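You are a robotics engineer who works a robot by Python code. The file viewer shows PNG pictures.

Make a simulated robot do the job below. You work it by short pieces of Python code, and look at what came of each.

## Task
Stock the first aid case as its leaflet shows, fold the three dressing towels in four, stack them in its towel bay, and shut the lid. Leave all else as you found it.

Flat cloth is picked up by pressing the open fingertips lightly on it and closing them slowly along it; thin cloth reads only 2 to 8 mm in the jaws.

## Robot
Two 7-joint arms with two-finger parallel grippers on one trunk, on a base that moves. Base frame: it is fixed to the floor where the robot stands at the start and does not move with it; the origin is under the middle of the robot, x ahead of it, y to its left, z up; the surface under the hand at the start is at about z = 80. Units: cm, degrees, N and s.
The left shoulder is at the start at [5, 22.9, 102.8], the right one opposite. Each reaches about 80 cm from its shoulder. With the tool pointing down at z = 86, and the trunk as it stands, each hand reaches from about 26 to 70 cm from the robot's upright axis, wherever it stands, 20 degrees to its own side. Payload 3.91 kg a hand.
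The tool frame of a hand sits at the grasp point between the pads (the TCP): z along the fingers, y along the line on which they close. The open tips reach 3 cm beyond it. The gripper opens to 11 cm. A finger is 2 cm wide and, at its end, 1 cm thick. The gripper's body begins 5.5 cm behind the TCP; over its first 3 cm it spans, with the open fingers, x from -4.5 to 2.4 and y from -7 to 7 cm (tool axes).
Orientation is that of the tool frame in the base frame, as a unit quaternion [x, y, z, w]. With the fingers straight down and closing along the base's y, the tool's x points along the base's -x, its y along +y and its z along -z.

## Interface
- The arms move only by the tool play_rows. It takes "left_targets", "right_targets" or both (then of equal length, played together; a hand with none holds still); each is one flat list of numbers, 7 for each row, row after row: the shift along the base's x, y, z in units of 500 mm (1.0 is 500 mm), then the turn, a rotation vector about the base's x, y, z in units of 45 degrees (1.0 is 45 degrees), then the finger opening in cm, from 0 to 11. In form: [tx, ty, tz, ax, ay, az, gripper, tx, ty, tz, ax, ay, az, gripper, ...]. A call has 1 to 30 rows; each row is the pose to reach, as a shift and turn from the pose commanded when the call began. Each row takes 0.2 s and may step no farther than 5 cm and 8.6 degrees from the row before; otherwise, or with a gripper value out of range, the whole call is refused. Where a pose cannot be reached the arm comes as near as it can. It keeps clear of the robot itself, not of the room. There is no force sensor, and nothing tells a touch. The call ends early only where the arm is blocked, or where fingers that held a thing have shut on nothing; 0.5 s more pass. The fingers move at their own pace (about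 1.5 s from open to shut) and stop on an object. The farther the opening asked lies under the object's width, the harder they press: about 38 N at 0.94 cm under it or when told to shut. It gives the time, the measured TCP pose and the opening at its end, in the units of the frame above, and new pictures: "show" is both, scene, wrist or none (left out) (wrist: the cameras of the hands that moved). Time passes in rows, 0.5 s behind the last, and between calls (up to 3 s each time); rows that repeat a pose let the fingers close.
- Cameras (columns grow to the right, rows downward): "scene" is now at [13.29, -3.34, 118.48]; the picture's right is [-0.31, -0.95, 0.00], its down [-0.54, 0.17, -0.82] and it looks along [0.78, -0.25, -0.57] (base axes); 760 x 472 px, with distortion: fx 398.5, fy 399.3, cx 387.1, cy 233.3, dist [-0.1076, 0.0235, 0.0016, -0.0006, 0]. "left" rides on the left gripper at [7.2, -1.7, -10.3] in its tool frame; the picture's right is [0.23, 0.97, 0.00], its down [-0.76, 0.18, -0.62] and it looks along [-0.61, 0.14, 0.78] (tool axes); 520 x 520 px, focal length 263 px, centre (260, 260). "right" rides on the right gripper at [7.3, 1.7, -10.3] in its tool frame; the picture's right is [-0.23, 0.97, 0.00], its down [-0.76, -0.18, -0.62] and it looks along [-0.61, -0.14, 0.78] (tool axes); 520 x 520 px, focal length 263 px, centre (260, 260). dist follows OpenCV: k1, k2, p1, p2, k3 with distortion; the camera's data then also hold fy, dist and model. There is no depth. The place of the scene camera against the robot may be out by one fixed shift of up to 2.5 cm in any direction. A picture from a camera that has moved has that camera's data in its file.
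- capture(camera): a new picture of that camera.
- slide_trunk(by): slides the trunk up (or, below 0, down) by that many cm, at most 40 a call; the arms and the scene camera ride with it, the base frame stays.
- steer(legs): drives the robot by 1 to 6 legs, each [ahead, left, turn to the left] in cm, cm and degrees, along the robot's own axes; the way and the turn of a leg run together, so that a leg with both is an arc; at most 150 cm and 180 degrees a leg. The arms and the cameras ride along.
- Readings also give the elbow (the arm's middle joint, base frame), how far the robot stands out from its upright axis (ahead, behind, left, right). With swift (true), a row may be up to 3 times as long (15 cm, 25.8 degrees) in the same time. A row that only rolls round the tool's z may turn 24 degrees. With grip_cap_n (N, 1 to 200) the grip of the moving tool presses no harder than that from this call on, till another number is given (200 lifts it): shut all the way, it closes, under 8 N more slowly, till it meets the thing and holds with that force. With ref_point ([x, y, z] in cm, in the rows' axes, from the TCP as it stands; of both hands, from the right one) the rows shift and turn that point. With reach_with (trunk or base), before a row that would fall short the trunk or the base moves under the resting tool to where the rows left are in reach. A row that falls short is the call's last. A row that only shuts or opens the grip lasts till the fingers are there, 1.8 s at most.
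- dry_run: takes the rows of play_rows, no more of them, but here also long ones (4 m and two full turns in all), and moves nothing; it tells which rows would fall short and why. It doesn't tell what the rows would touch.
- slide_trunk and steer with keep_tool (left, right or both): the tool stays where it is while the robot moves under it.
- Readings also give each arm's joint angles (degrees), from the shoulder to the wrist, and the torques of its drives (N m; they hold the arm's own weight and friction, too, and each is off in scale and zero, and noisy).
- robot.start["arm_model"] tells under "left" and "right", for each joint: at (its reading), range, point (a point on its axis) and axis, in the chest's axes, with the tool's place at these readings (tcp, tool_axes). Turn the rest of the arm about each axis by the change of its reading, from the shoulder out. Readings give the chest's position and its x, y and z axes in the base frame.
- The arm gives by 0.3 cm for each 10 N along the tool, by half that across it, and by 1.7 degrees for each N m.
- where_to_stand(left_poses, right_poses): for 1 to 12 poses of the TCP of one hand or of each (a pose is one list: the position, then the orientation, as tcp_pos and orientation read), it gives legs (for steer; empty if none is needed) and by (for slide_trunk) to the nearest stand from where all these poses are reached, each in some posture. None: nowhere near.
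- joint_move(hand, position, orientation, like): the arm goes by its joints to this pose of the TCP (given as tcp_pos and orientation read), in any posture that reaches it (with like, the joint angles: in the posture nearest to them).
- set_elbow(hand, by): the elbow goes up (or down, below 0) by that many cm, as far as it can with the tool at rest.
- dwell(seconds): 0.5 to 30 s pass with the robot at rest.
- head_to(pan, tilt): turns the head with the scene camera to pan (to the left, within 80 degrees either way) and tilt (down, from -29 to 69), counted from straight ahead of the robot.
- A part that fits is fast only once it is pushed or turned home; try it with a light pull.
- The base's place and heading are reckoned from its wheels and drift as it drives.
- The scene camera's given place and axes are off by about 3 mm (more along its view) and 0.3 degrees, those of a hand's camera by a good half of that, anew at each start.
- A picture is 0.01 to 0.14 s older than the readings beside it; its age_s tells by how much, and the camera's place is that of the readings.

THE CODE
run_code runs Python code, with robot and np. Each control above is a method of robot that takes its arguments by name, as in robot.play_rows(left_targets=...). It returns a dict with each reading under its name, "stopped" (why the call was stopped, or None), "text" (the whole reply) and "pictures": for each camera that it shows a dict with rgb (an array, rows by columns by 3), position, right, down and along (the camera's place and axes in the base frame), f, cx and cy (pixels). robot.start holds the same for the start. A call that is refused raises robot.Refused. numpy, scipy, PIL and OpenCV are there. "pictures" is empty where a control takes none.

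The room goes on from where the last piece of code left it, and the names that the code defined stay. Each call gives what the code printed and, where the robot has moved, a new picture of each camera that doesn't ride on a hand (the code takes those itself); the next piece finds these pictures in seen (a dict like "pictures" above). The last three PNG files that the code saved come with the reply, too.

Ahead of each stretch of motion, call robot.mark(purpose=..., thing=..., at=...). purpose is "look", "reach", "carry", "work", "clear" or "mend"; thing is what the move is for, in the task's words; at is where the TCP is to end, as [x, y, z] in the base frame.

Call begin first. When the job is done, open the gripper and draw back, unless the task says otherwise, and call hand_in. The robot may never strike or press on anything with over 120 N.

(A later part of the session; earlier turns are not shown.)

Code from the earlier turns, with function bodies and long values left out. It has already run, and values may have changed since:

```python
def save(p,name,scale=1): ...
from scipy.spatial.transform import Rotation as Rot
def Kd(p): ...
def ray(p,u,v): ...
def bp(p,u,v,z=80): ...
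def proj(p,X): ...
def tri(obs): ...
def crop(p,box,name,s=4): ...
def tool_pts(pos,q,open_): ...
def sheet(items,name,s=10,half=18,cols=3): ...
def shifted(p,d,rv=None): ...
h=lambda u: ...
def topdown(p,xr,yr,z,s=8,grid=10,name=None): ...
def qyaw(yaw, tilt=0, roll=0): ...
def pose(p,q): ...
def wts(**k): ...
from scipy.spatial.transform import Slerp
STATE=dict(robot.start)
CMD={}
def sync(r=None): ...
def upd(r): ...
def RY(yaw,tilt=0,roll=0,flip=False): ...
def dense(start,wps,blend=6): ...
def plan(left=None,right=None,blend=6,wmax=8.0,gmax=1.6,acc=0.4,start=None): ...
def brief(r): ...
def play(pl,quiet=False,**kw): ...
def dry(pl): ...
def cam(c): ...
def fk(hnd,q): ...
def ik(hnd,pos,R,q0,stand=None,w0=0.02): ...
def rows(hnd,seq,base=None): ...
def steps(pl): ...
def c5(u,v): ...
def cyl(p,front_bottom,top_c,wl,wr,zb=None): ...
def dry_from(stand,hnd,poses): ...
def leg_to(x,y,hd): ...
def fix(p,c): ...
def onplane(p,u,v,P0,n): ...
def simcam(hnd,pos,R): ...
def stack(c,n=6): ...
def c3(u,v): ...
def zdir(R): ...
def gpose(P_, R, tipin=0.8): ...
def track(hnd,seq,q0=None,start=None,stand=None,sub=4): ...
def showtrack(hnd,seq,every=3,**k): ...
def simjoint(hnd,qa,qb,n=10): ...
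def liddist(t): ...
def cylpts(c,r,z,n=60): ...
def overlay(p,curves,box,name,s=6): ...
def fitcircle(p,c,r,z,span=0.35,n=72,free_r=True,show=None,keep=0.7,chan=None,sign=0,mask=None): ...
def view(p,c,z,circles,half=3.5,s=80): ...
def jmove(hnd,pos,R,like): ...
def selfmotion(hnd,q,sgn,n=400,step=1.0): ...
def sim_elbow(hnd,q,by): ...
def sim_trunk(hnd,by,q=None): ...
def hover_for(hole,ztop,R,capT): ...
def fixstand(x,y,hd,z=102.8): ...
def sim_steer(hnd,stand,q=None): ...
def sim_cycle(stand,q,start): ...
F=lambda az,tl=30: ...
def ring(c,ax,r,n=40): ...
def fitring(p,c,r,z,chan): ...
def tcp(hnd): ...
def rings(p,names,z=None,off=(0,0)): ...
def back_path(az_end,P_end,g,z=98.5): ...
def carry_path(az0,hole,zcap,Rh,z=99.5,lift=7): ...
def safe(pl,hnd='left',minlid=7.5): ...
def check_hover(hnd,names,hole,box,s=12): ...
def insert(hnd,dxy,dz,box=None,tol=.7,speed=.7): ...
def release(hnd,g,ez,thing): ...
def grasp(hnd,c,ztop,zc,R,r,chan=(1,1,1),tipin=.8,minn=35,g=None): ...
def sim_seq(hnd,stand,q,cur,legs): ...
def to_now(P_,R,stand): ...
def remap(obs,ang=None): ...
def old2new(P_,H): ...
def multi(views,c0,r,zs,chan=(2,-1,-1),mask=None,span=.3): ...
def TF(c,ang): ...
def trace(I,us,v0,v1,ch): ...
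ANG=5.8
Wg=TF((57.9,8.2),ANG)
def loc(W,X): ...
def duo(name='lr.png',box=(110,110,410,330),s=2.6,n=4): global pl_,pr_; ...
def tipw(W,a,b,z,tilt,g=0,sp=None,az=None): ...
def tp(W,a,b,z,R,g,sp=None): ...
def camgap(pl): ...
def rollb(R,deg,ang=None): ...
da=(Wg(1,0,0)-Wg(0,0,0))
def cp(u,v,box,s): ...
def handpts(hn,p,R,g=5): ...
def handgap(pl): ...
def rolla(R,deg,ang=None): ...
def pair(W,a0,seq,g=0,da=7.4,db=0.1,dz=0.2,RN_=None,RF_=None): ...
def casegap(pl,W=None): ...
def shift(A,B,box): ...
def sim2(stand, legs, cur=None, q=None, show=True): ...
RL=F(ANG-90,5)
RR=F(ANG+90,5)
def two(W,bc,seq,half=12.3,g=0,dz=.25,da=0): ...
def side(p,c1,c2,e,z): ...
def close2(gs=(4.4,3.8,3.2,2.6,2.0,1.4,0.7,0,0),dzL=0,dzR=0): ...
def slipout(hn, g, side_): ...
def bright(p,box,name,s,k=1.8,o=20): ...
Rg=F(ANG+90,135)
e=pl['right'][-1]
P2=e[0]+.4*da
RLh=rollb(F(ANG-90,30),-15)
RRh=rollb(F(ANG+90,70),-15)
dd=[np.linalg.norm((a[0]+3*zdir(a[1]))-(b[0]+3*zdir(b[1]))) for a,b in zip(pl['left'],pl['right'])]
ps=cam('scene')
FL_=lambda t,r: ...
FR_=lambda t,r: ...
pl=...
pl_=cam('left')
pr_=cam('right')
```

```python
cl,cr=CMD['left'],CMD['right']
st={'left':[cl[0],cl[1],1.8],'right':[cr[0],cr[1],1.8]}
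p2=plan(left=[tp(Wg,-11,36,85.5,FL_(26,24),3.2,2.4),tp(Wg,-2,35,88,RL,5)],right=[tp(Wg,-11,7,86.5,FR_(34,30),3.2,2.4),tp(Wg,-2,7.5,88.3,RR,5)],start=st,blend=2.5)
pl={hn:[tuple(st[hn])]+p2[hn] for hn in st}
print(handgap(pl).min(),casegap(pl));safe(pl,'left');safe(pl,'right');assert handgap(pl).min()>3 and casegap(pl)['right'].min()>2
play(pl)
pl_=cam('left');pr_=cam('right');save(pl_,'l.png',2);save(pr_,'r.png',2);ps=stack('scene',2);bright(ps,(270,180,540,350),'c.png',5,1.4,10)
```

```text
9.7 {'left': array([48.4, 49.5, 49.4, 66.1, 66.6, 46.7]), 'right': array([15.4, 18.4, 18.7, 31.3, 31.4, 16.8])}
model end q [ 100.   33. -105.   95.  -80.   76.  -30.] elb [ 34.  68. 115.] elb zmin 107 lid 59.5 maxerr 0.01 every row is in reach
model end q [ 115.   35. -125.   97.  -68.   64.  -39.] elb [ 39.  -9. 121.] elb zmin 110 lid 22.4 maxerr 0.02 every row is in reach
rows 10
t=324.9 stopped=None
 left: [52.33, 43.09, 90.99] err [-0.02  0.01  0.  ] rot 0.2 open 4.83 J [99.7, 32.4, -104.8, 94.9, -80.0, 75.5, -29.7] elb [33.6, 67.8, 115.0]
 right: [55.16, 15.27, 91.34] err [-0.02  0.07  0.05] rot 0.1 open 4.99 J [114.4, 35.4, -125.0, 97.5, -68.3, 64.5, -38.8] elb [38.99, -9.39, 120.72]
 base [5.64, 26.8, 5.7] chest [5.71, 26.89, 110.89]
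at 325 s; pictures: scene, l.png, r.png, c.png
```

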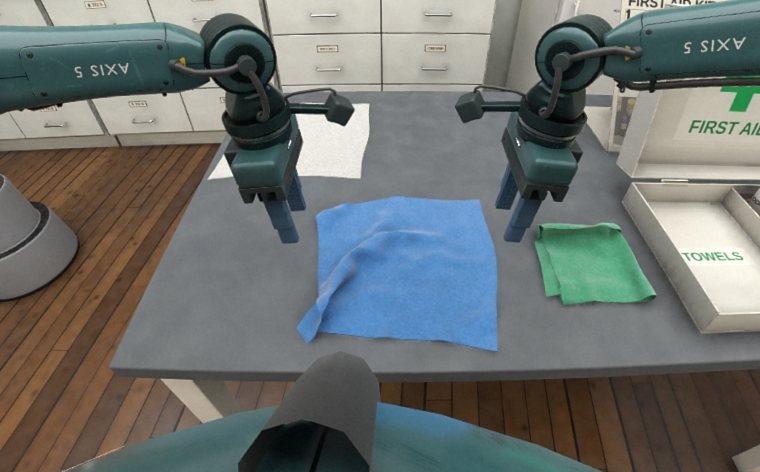

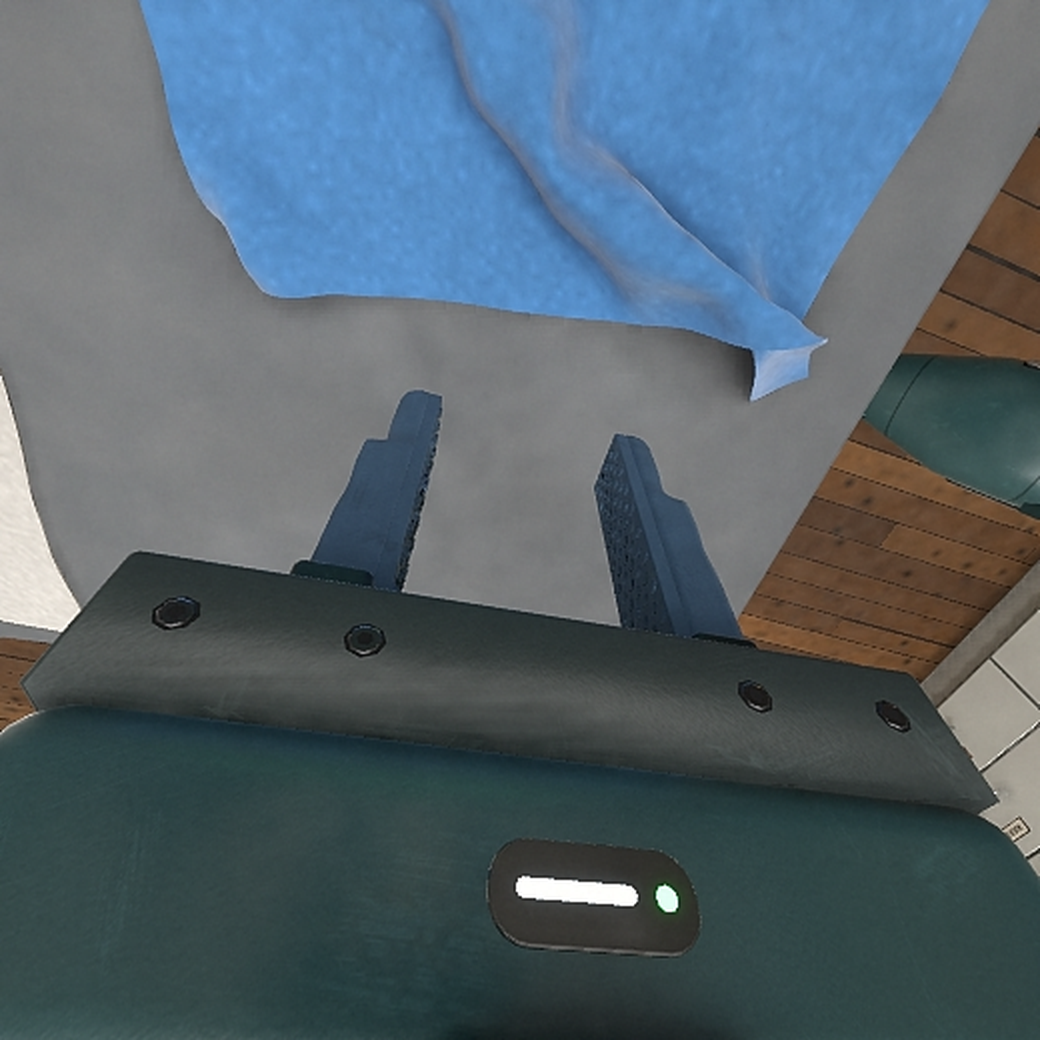

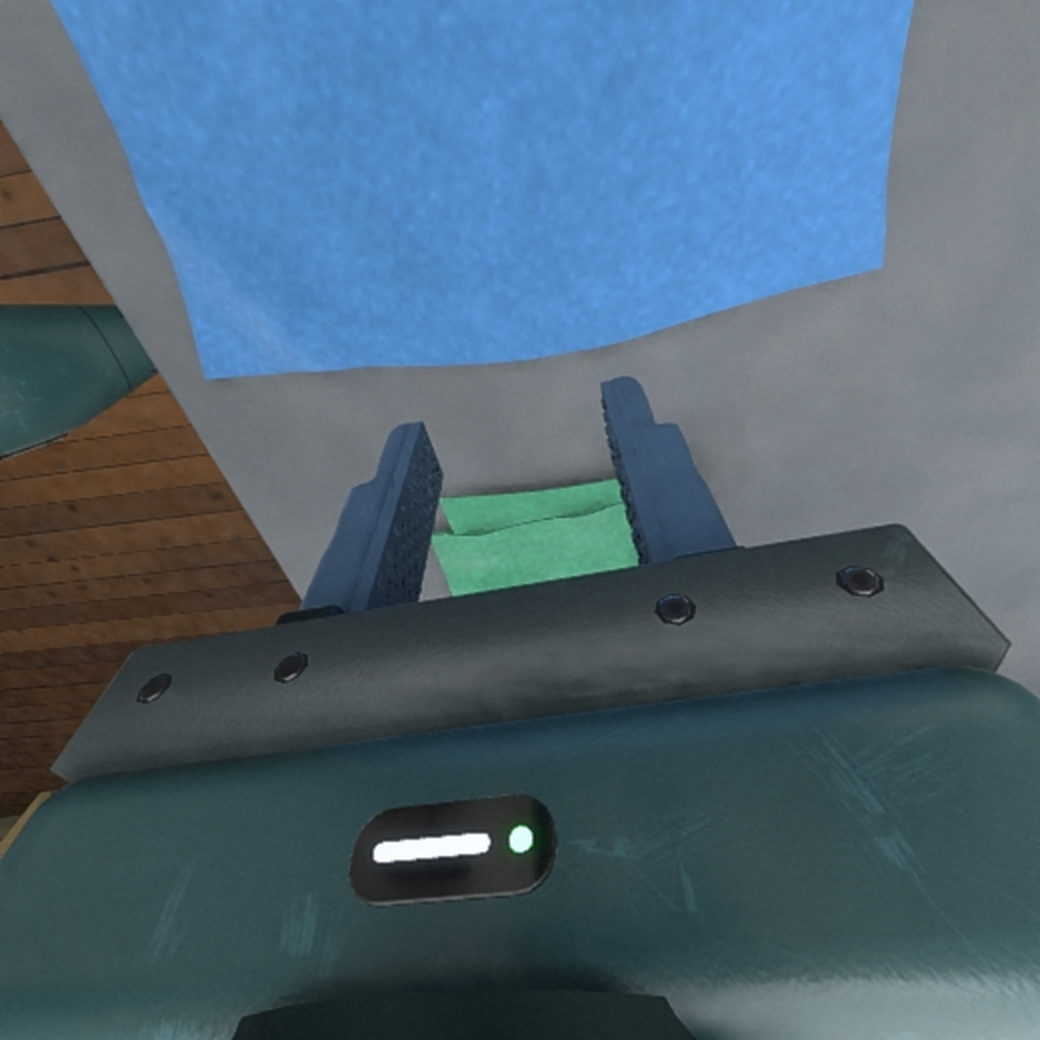

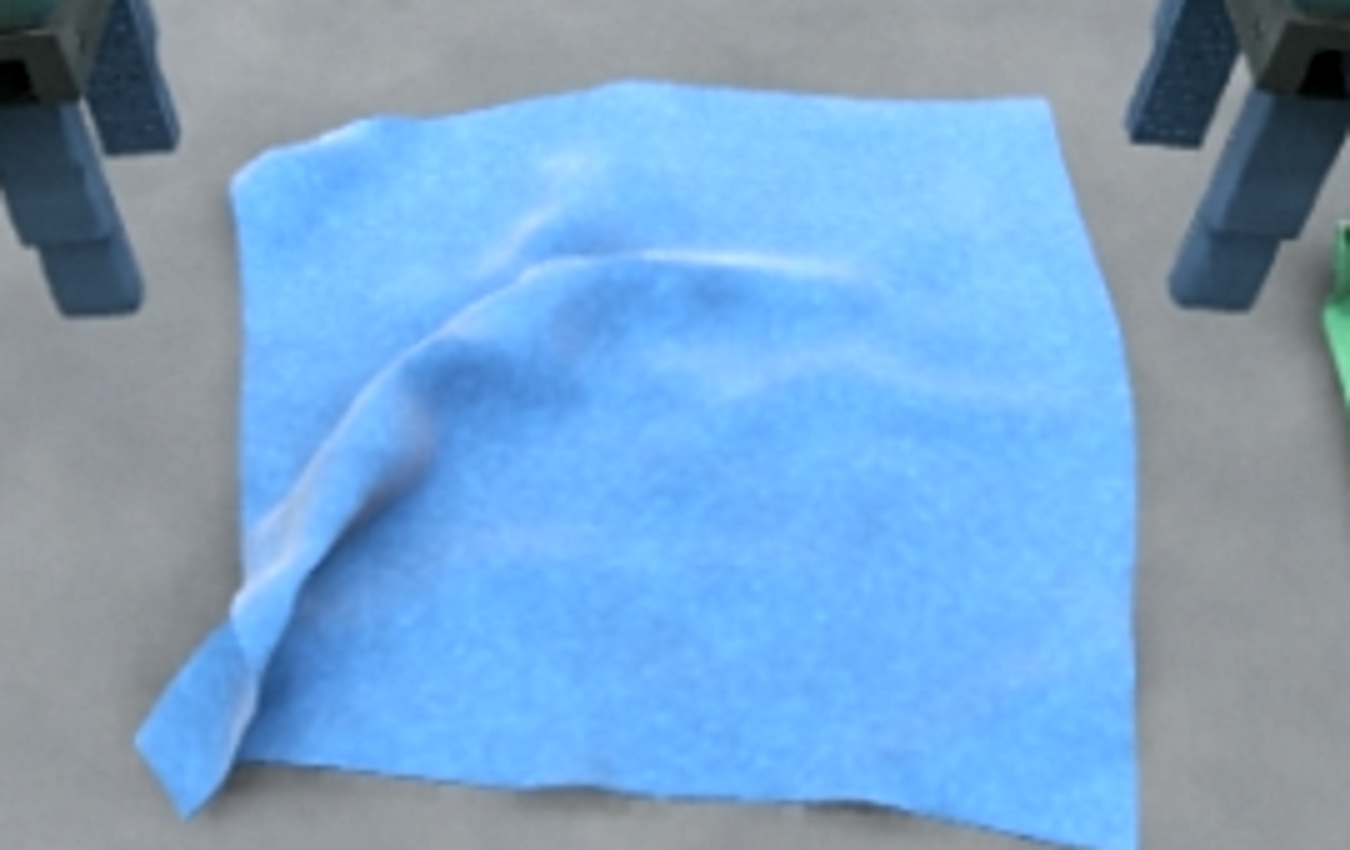

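```python
def poly(p,pts,z,f=lambda u,v:(h(u),h(v))):
    P_=np.array([loc(Wg,bp(p,*f(q[0],q[1]),q[2] if len(q)>2 else z)) for q in pts]);s=np.r_[0,np.cumsum(np.linalg.norm(np.diff(P_,axis=0),axis=1))]
    for a,b in zip(P_,s):print('  ',a,round(b,1))
    return P_,s
f5=lambda u,v:cp(u,v,(270,180),5)
print('right edge');Pr,sr=poly(pr_,[(206,379),(360,370),(520,362),(620,343),(750,301),(883,267)],80.2)
print('far edge');poly(ps,[(1047,98),(900,98),(630,80),(520,103),(425,119),(375,118,80.4),(270,152,80.4),(233,188,80.2)],79.8,f5)
print('left edge');poly(pl_,[(200,197,80.4),(228,232,80.3),(250,277,80.3),(272,296,80.1),(350,294),(450,303),(560,316),(680,328),(750,348,80.6)],79.8)
print('near edge');poly(ps,[(1138,852),(870,800),(600,790),(240,760)],79.8,f5)
for o in([(pl_,h(752),h(402)),(ps,*f5(135,742))],[(pl_,h(828),h(340)),(ps,*f5(188,820))],[(pl_,h(809),h(376)),(ps,*f5(188,820))],[(pl_,h(752),h(349)),(ps,*f5(228,622))]):
    X,e=tri(o);print(loc(Wg,X),e)
bright(pl_,(290,110,430,220),'l.png',9,1.4,10)
```

```text
right edge
   [-15.65   9.48  80.2 ] 0.0
   [-8.9   8.36 80.2 ] 6.8
   [-2.13  7.18 80.2 ] 13.7
   [ 2.08  7.04 80.2 ] 17.9
   [ 7.26  7.52 80.2 ] 23.1
   [12.14  7.65 80.2 ] 28.0
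far edge
   [12.75  7.13 79.8 ] 0.0
   [12.71 12.2  79.8 ] 5.1
   [13.61 21.39 79.8 ] 14.3
   [12.38 25.13 79.8 ] 18.2
   [11.55 28.3  79.8 ] 21.5
   [10.9  29.89 80.4 ] 23.3
   [ 9.21 33.19 80.4 ] 27.0
   [ 7.7  34.23 80.2 ] 28.9
left edge
   [ 9.92 31.76 80.4 ] 0.0
   [ 9.11 32.66 80.3 ] 1.2
   [ 8.43 34.01 80.3 ] 2.7
   [ 7.73 34.57 80.1 ] 3.6
   [ 4.92 33.9  79.8 ] 6.5
   [ 1.1  33.37 79.8 ] 10.4
   [-3.24 32.87 79.8 ] 14.8
   [-8.12 32.24 79.8 ] 19.7
   [-10.89  32.2   80.6 ] 22.6
near edge
   [-15.5    9.36  79.8 ] 0.0
   [-14.01  15.79  79.8 ] 6.6
   [-13.71  22.46  79.8 ] 13.3
   [-12.93  31.49  79.8 ] 22.3
[-12.44  34.34  79.82] [0.12, 0.12]
[-14.54  31.97  79.63] [0.63, 0.63]
[-14.47  32.77  79.55] [0.14, 0.14]
[-10.27  31.91  81.98] [0.08, 0.08]
at 325 s; pictures: l.png
```

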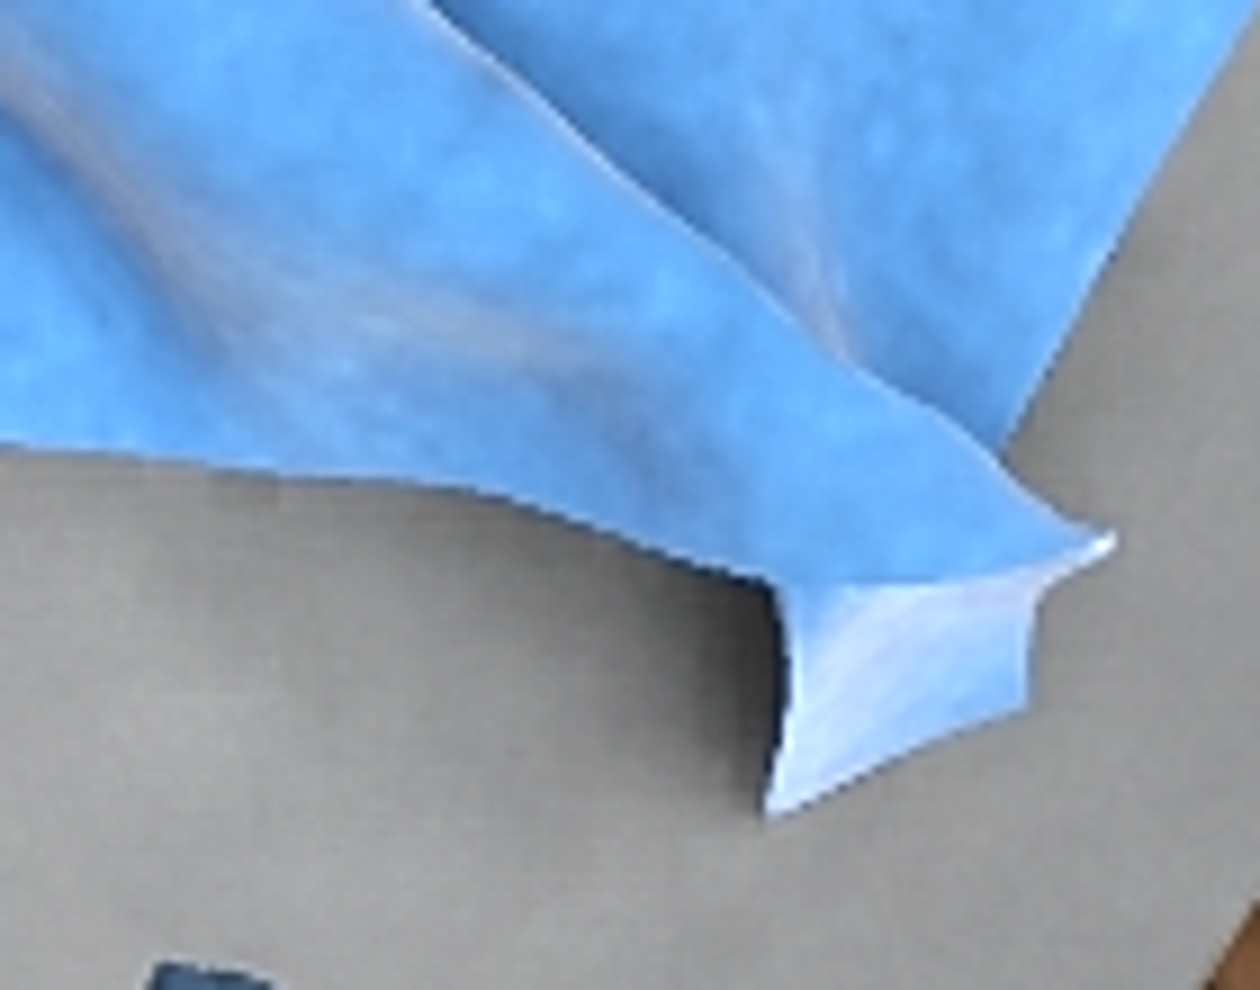

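```python
RN=F(ANG,12);RFa=F(ANG,12)
kw=dict(da=24.2,db=-1.5,dz=.4)
def lr(W,seq,bl,br,RL_,RR_,g=0,dz=.25,dA=0):
    return dict(left=[tp(W,s[0],bl+s[1],s[2],rollb(RL_,s[3]),g,s[4]) for s in seq],right=[tp(W,s[0]+dA,br+s[1],s[2]+dz,rollb(RR_,s[3]),g,s[4]) for s in seq])
stand=(*STATE['robot x, y, heading'],110.8)
kw2=dict(da=24.8,db=.6,dz=.4)
for RRo in (F(ANG-90,-6),F(ANG+90,24)):
    legs=[('reach',pair(Wg,-11.9,[(0,23.5,84,0,4.6),(0,23.5,79.8,0,1.2)],g=5,**kw)),
    ('lift',pair(Wg,-11.9,[(0,23.5,86,0,3),(0,25,94.6,5,3),(0,31,94.3,15,3)],**kw2)),
    ('lay',pair(Wg,-11.9,[(0,30,91.6,22,3),(0,26.5,88.4,28,3),(0,21.5,84.2,33,3),(0,17,81.2,36,3)],**kw2)),
    ('clear',dict(left=[tp(Wg,-12,15,85,rolla(RN,28),3),tp(Wg,-6,26,89,F(ANG-45,25),7),tp(Wg,0,27,83,F(ANG-90,28),8)],right=[tp(Wg,13,15.5,85.4,rolla(RFa,28),3),tp(Wg,8,13,89,Slerp([0,1],Rot.concatenate([RFa,RRo]))(.5),7),tp(Wg,0,17.5,83,RRo,8)])),
    ('lift2',lr(Wg,[(0,0,80,0,1),(0,0,86,0,3),(4,-8,93,-20,3)],27,17.5,F(ANG-90,28),RRo)),
    ('lay2',lr(Wg,[(4,-8,91,-25,3),(-2,-8,87.5,-30,3),(-7,-8,84,-35,3),(-10.5,-8,81.5,-38,3)],27,17.5,F(ANG-90,28),RRo))]
    _=sim2(stand,legs);print()
```

```text
reach    | l [95, 12, -113, 111, -106, 70, 103] e0.0 J2min 12 J4 96-113 lid 53 | r [97, -5, -133, 46, -62, 57, 45] e0.0 J2min -5 J4 46-96 lid 31 gap 4.9
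lift     | l [113, 19, -104, 116, -84, 91, 92] e0.0 J2min 12 J4 111-116 lid 54 | r [105, -10, -120, 36, -51, 65, 41] e0.0 J2min -10 J4 36-46 lid 39 gap 9.7
lay      | l [81, -21, -105, 69, -106, 112, 87] e0.0 J2min -21 J4 69-114 lid 39 | r [88, 23, -112, 60, -48, 42, 20] e0.0 J2min -6 J4 41-60 lid 25 gap 10.2
clear    | l [77, 31, -87, 88, -84, 63, -38] e0.0 J2min -21 J4 71-116 lid 40 | r [117, 6, -144, 85, -42, 45, 134] e0.0 J2min 6 J4 61-85 lid 25 gap 4.9
lift2    | l [88, 22, -87, 90, -99, 59, -25] e0.0 J2min 22 J4 86-91 lid 53 | r [134, 21, -147, 100, -63, 37, 143] e0.0 J2min 6 J4 84-100 lid 34 gap 4.7
lay2     | l [70, 27, -101, 125, -160, 65, 14] e0.0 J2min 23 J4 93-125 lid 53 | r [50, 52, -78, 139, -158, 83, 172] e3.3 J2min 22 J4 103-139 lid 35 gap 4.8

reach    | l [95, 12, -113, 111, -106, 70, 103] e0.0 J2min 12 J4 96-113 lid 53 | r [97, -5, -133, 46, -62, 57, 45] e0.0 J2min -5 J4 46-96 lid 31 gap 4.9
lift     | l [113, 19, -104, 116, -84, 91, 92] e0.0 J2min 12 J4 111-116 lid 54 | r [105, -10, -120, 36, -51, 65, 41] e0.0 J2min -10 J4 36-46 lid 39 gap 9.7
lay      | l [81, -21, -105, 69, -106, 112, 87] e0.0 J2min -21 J4 69-114 lid 39 | r [88, 23, -112, 60, -48, 42, 20] e0.0 J2min -6 J4 41-60 lid 25 gap 10.2
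clear    | l [77, 31, -87, 88, -84, 63, -38] e0.0 J2min -21 J4 71-116 lid 40 | r [97, 31, -114, 89, -66, 51, -43] e0.0 J2min 23 J4 61-89 lid 25 gap 3.9
lift2    | l [88, 22, -87, 90, -99, 59, -25] e0.0 J2min 22 J4 86-91 lid 53 | r [109, 47, -113, 100, -76, 48, -46] e0.0 J2min 30 J4 88-100 lid 28 gap 3.9
lay2     | l [70, 27, -101, 125, -160, 65, 14] e0.0 J2min 23 J4 93-125 lid 53 | r [87, 64, -121, 137, -160, 43, 6] e0.0 J2min 48 J4 103-137 lid 29 gap 3.9
at 325 s; pictures: none, as the robot has not moved
```

```python
pl=plan(left=[tp(Wg,-9,28,87,F(ANG-35,12),5),tp(Wg,-11.9,23.6,82.8,RN,5,3)],right=[tp(Wg,8,15,87.3,F(ANG+35,10),5),tp(Wg,12.3,22,83.2,RFa,5,3)])
print(handgap(pl));safe(pl,'left');safe(pl,'right');assert handgap(pl).min()>3
robot.mark(purpose="reach", thing="blue dressing towel, midline", at=list(pl['left'][-1][0]-[0,0,3]))
play(pl)
pl_=cam('left');pr_=cam('right');save(pl_,'l.png',2);save(pr_,'r.png',2)
```

```text
[8.9 8.  7.8 8.4 8.8 8.1 8.2 8.2 7.5 8.1 8.5 9.3 9.7]
model end q [  97.   13. -110.  112. -102.   73.  102.] elb [ 38.  58. 114.] elb zmin 114 lid 53.8 maxerr 0.02 every row is in reach
model end q [ 101.   -4. -132.   49.  -60.   58.   45.] elb [ 43.  11. 115.] elb zmin 115 lid 31.1 maxerr 0.01 every row is in reach
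rows 13
t=328.0 stopped=None
 left: [43.06, 30.37, 85.75] err [ 0.   -0.04  0.02] rot 0.4 open 4.83 J [97.4, 12.9, -109.1, 112.0, -102.0, 73.5, 101.8] elb [38.09, 58.31, 114.01]
 right: [67.24, 31.27, 86.08] err [-0.05  0.   -0.05] rot 0.3 open 4.99 J [98.7, -2.2, -126.2, 49.8, -67.6, 60.9, 47.1] elb [43.3, 10.51, 114.21]
 base [5.64, 26.8, 5.7] chest [5.74, 26.89, 110.7]
at 328 s; pictures: scene, l.png, r.png
```

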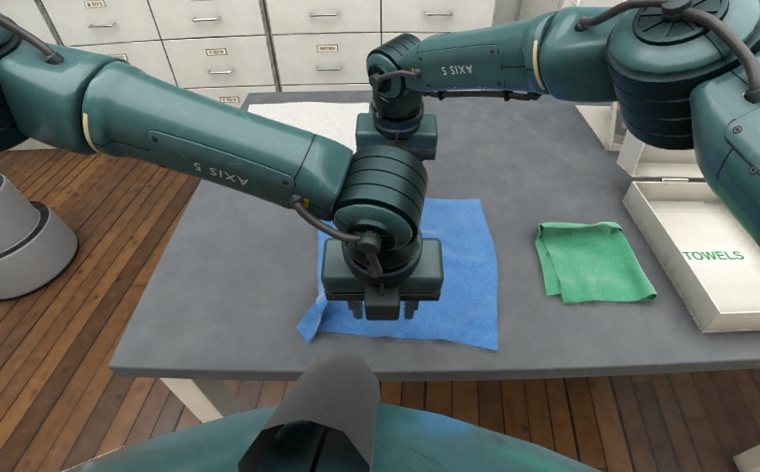

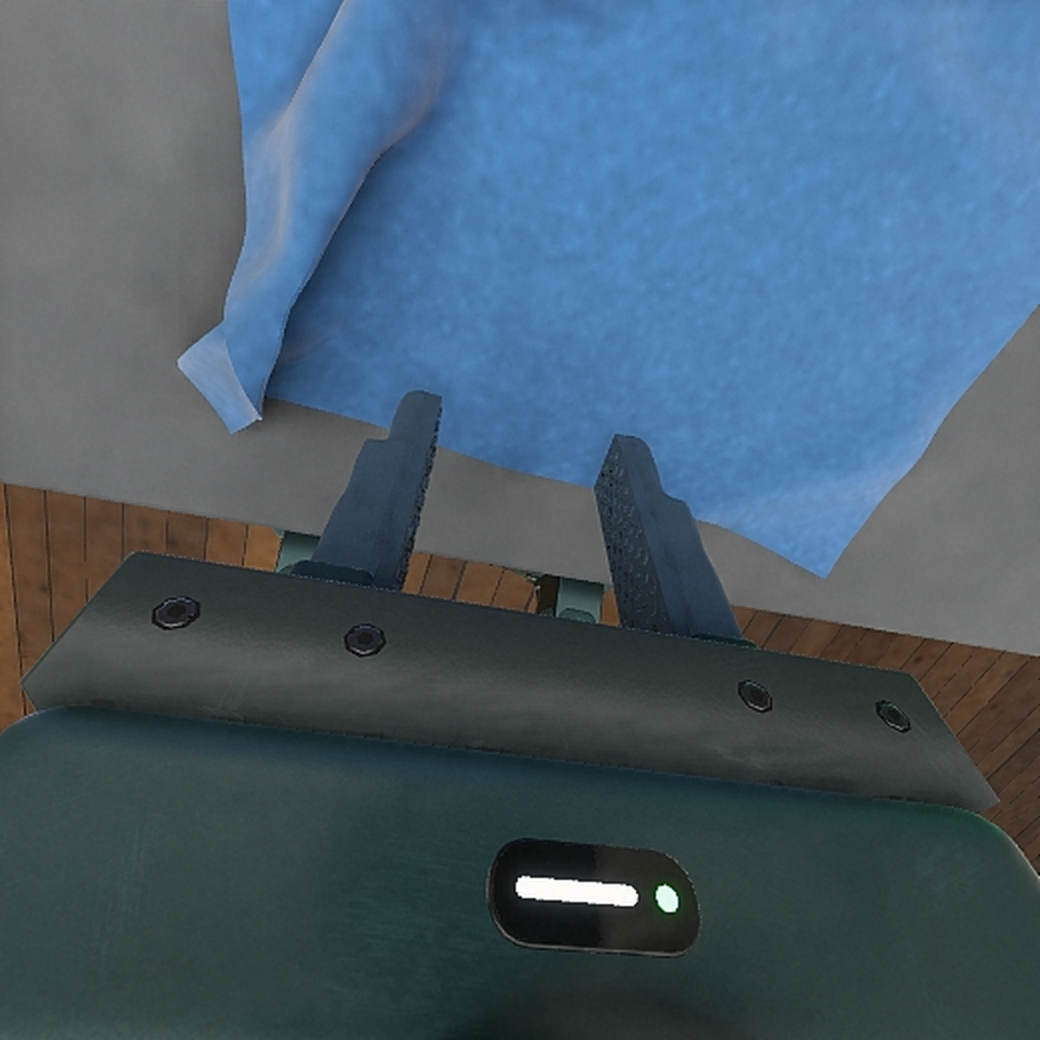

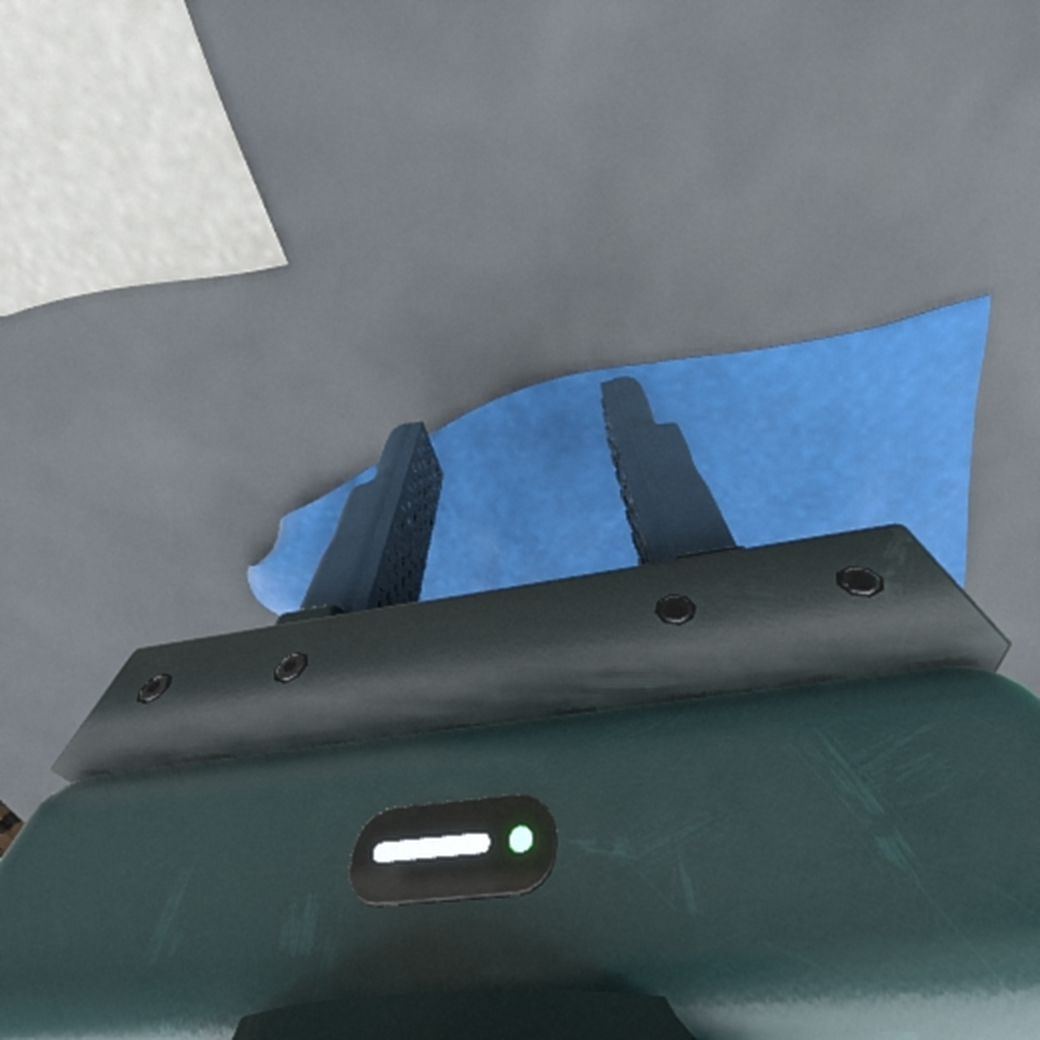

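```python
Pn,sn=poly(pl_,[(826,578),(760,543),(700,521),(595,484),(520,470),(440,446),(380,426)],79.8)
Pf,sf=poly(pr_,[(991,295),(860,331),(700,357),(580,372),(510,393),(435,433)],80.2)
mn=np.array([np.interp(13.95,sn,Pn[:,k]) for k in(0,1)]);mf=np.array([np.interp(14.0,sf,Pf[:,k]) for k in(0,1)]);print(mn,mf)
an,bn,af,bf=mn[0]+1.9,mn[1],mf[0]-1.7,mf[1]
pl=plan(left=[tp(Wg,an,bn,79.7,RN,5,1.2)],right=[tp(Wg,af,bf,80.15,RFa,5,1.2)])
r=play(pl)
ez={hn:STATE[hn+'_tcp_pos'][2]-CMD[hn][0][2] for hn in CMD};print(ez)
assert min(ez.values())>0.12
robot.mark(purpose="work", thing="blue dressing towel, pinch the midline", at=list(CMD['left'][0]))
close2(dzL=ez['left']-.38,dzR=ez['right']-.38)
pl_=cam('left');pr_=cam('right');save(pl_,'l.png',2);save(pr_,'r.png',2)
```

```text
[-15.64   9.84  79.8 ] 0.0
   [-14.68  13.22  79.8 ] 3.5
   [-14.27  15.91  79.8 ] 6.2
   [-13.65  20.26  79.8 ] 10.6
   [-13.69  23.04  79.8 ] 13.4
   [-13.41  25.93  79.8 ] 16.3
   [-13.14  28.01  79.8 ] 18.4
   [12.68  7.57 80.2 ] 0.0
   [12.45 11.23 80.2 ] 3.7
   [12.7  16.06 80.2 ] 8.5
   [13.05 19.88 80.2 ] 12.3
   [12.87 22.28 80.2 ] 14.7
   [12.06 25.17 80.2 ] 17.7
[-13.64  23.58] [12.93 21.54]
rows 4
t=329.2 stopped=None
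 left: [43.2, 30.41, 82.97] err [-0.02  0.    0.34] rot 0.2 open 4.83 J [95.9, 11.9, -112.1, 110.7, -104.6, 70.7, 102.4] elb [38.29, 57.91, 112.61]
 right: [66.27, 30.77, 83.48] err [-0.    0.07  0.4 ] rot 0.5 open 4.99 J [98.1, -0.8, -127.8, 54.0, -69.5, 57.6, 50.2] elb [43.5, 9.81, 113.32]
 base [5.64, 26.81, 5.7] chest [5.65, 26.91, 110.2]
{'left': np.float64(0.33555719779857895), 'right': np.float64(0.39555719779858123)}
rows 9
t=346.5 stopped=None
 left: [43.22, 30.34, 82.98] err [ 0.   -0.07  0.39] rot 0.2 open 0.3 J [95.8, 12.1, -112.0, 110.7, -104.7, 70.5, 102.3] elb [38.29, 57.99, 112.51]
 right: [66.27, 30.75, 83.47] err [-0.    0.05  0.37] rot 0.6 open 0.67 J [98.1, -0.6, -127.7, 54.3, -69.5, 57.3, 50.5] elb [43.5, 9.73, 113.3]
 base [5.64, 26.8, 5.7] chest [5.64, 26.88, 110.19]
at 347 s; pictures: scene, l.png, r.png
```

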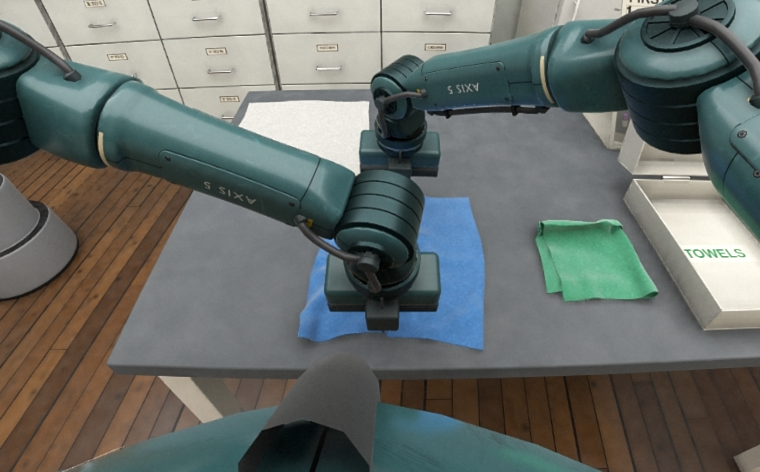

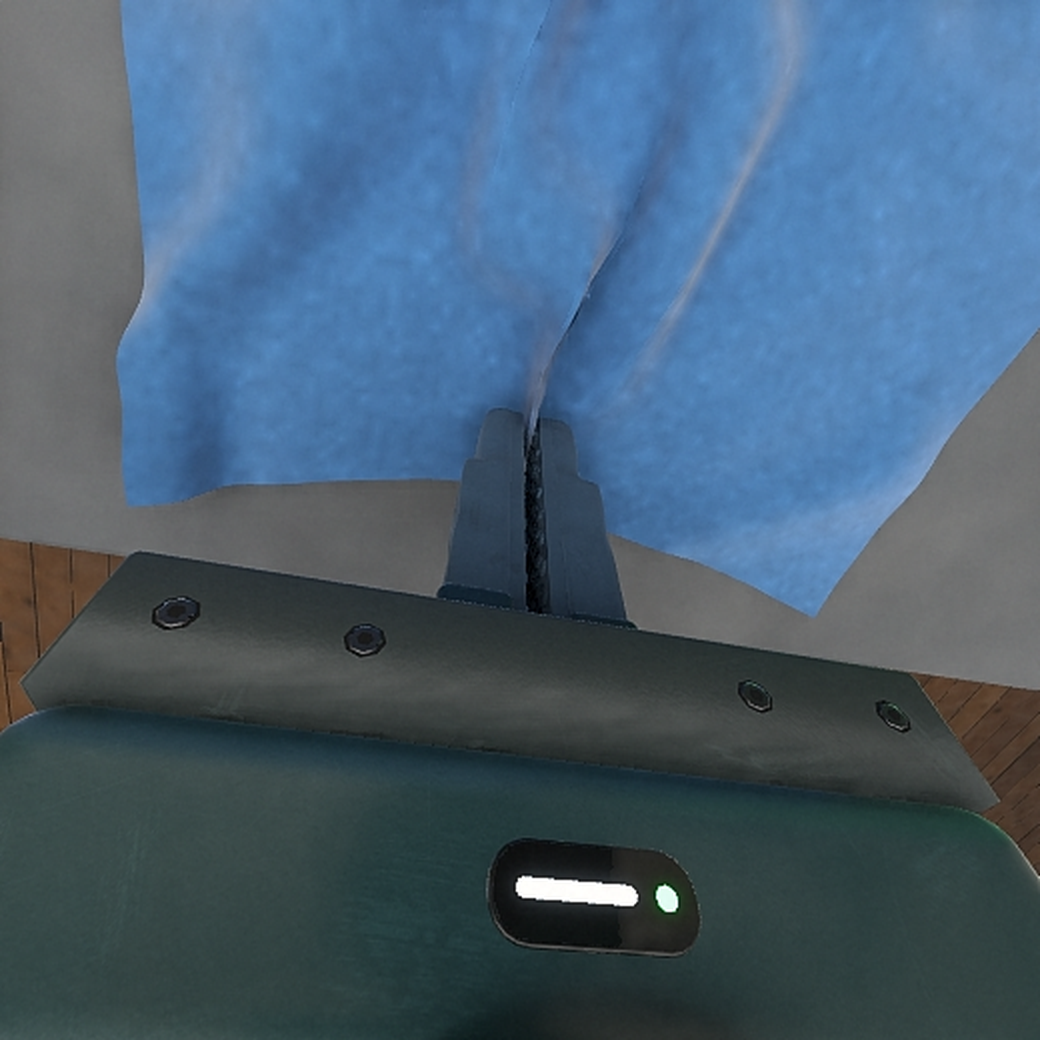

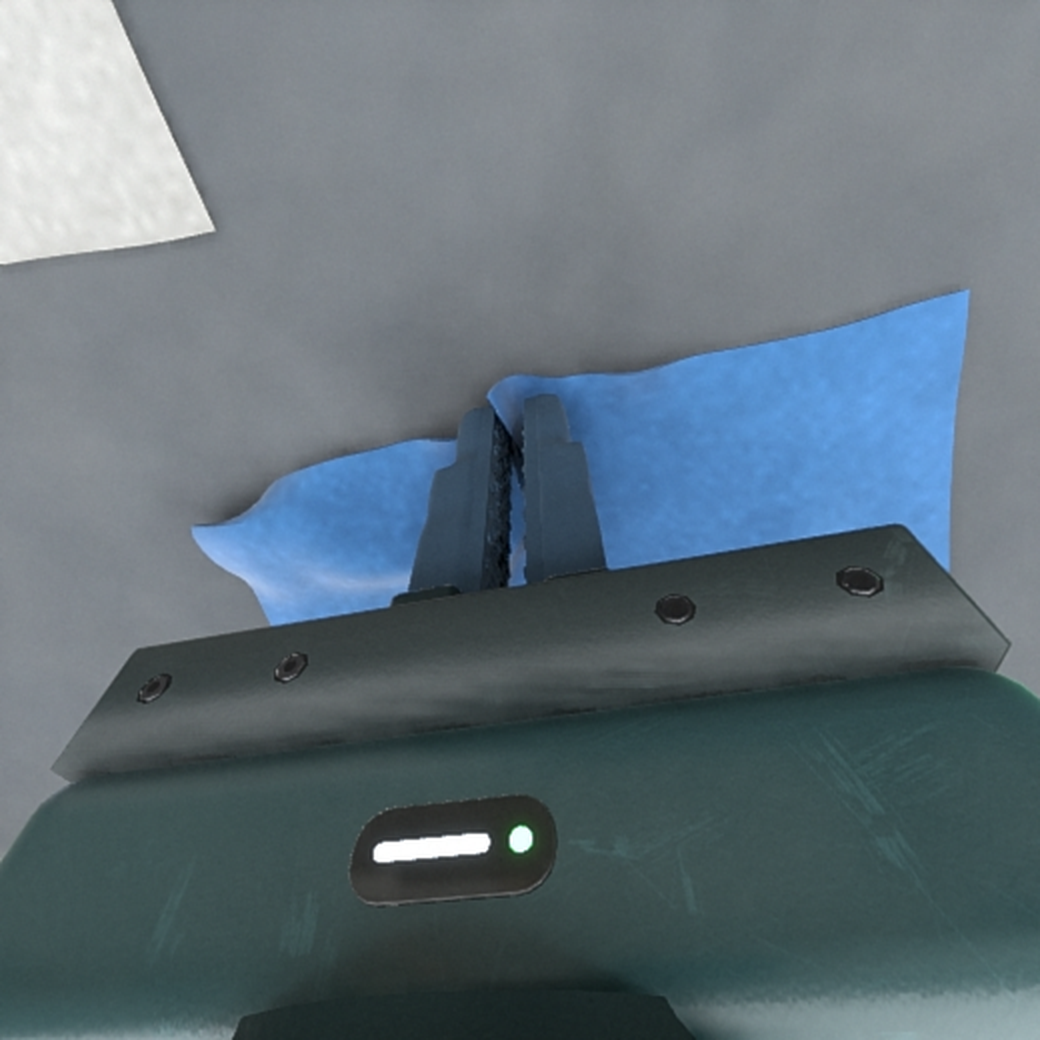

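```python
robot.mark(purpose="work", thing="blue dressing towel, first fold", at=list(Wg(-12.4,15.5,83.7)))
kw2=dict(da=24.3,db=.6,dz=.4)
w=pair(Wg,an,[(0,23,86,0,2.4),(0,24,94.6,5,3),(0,31,94.5,15,3)],**kw2);w['right'][0]=tp(Wg,an+23.8,22.8,86.4,RFa,0,2.4)
pl=plan(**w,blend=2.5);safe(pl,'left');safe(pl,'right');assert handgap(pl).min()>3
play(pl)
pl_=cam('left');pr_=cam('right');save(pl_,'l.png',2);save(pr_,'r.png',2)
```

```text
model end q [ 114.   19. -103.  115.  -83.   92.   91.] elb [ 35.  61. 122.] elb zmin 113 lid 53.4 maxerr 0.01 every row is in reach
model end q [ 104.   -8. -114.   38.  -58.   67.   43.] elb [ 42.  14. 117.] elb zmin 113 lid 37.7 maxerr 0.02 every row is in reach
rows 9
t=348.8 stopped=None
 left: [42.57, 37.06, 97.37] err [0.02 0.02 0.04] rot 0.3 open 0.3 J [113.4, 18.6, -102.9, 115.2, -83.5, 91.8, 91.3] elb [35.11, 60.98, 121.69]
 right: [66.61, 40.1, 97.73] err [-0.05  0.01 -0.  ] rot 0.4 open 0.25 J [104.1, -7.7, -113.0, 39.1, -59.5, 67.1, 43.9] elb [42.01, 13.62, 116.9]
 base [5.64, 26.8, 5.7] chest [5.73, 26.87, 110.24]
at 349 s; pictures: scene, l.png, r.png
```

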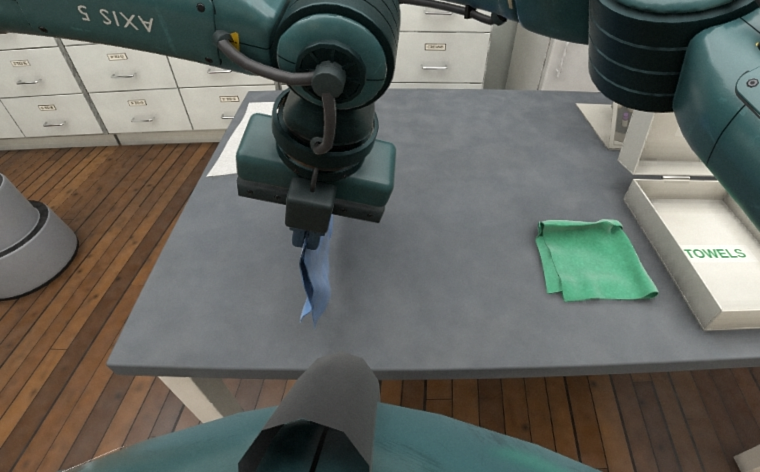

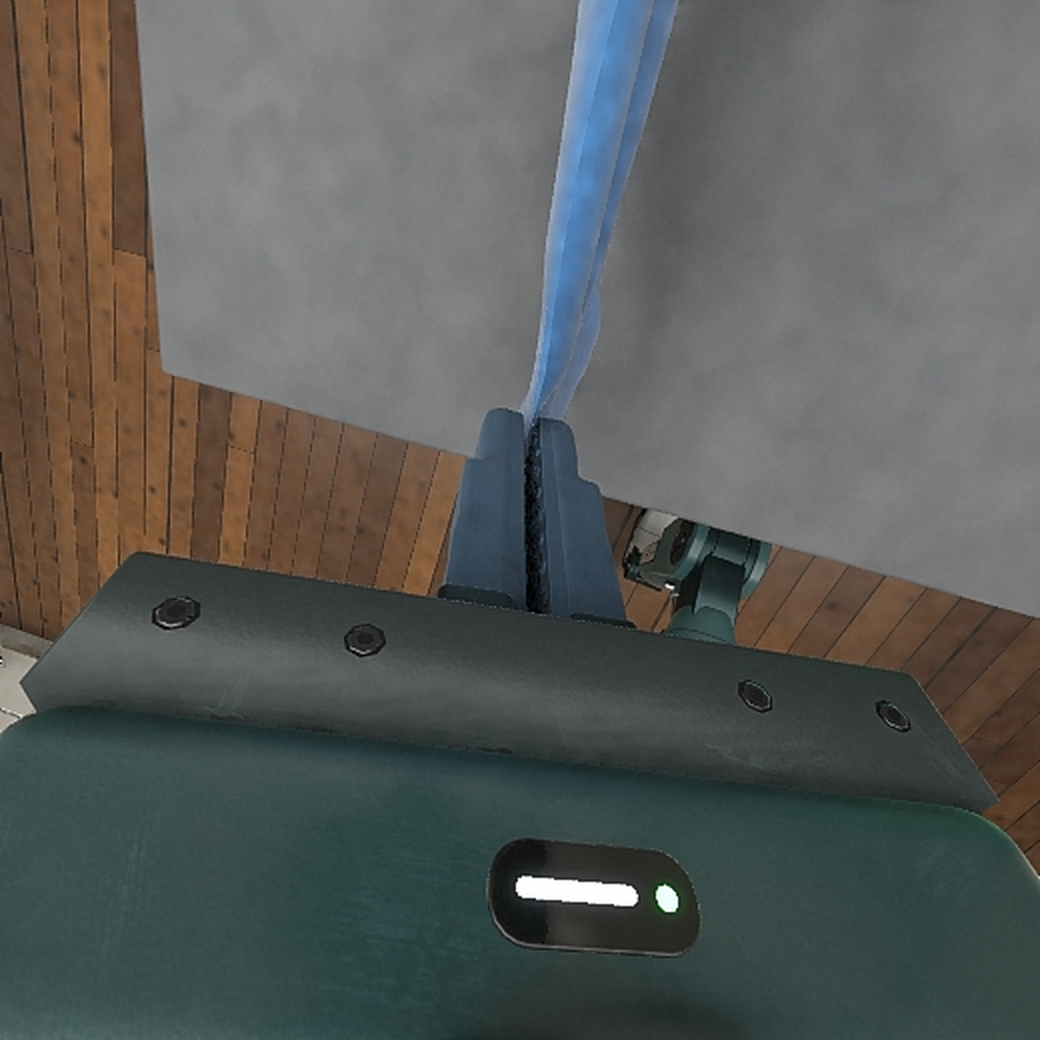

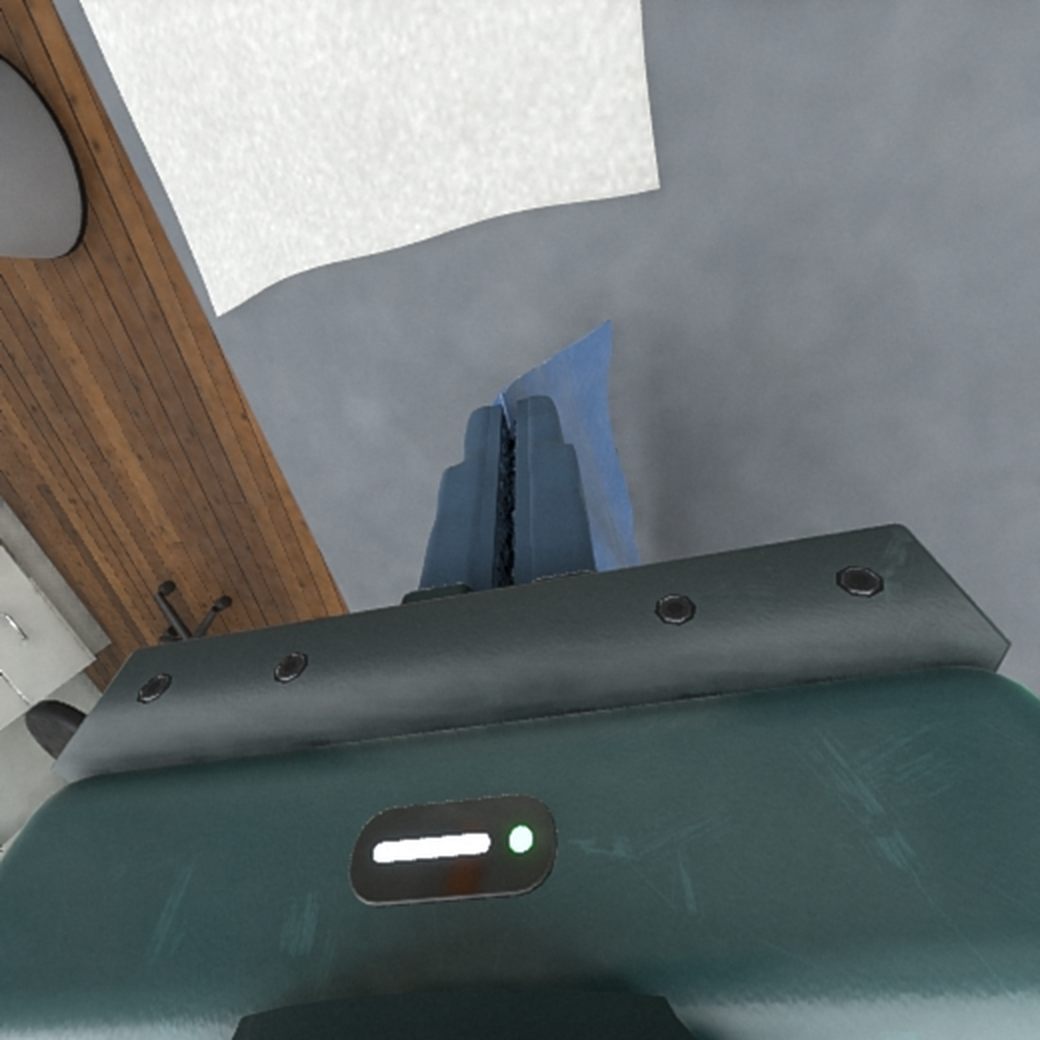

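```python
pl=plan(**pair(Wg,an,[(0,30,91.6,22,2.4),(0,26.6,88.4,28,2.6),(0,21.6,84.2,33,2.6),(0,17,81.2,36,2.2)],**kw2),blend=2.5)
safe(pl,'left');safe(pl,'right');print([handpts(hn,*pl[hn][-1],)[:,2].min().round(1) for hn in pl]);assert handgap(pl).min()>3
play(pl)
pl_=cam('left');pr_=cam('right');save(pl_,'l.png',2);save(pr_,'r.png',2)
```

```text
model end q [  87.  -23. -110.   69.  -98.  108.   88.] elb [ 37.  39. 108.] elb zmin 108 lid 39.1 maxerr 0.02 every row is in reach
model end q [  86.   25. -106.   62.  -56.   44.   24.] elb [ 43.  -4. 108.] elb zmin 108 lid 24.6 maxerr 0.01 every row is in reach
[np.float64(80.4), np.float64(80.8)]
rows 10
t=353.2 stopped=None
 left: [44.11, 22.15, 83.58] err [0.05 0.   0.01] rot 0.2 open 0.3 J [87.9, -23.4, -111.0, 69.1, -95.9, 106.5, 88.4] elb [37.31, 39.08, 108.41]
 right: [68.15, 25.17, 83.92] err [-0.02 -0.03 -0.05] rot 0.3 open 0.25 J [86.4, 25.6, -106.6, 62.7, -55.2, 43.3, 24.4] elb [42.78, -3.99, 107.79]
 base [5.64, 26.8, 5.7] chest [5.74, 26.89, 110.16]
at 353 s; pictures: scene, l.png, r.png
```

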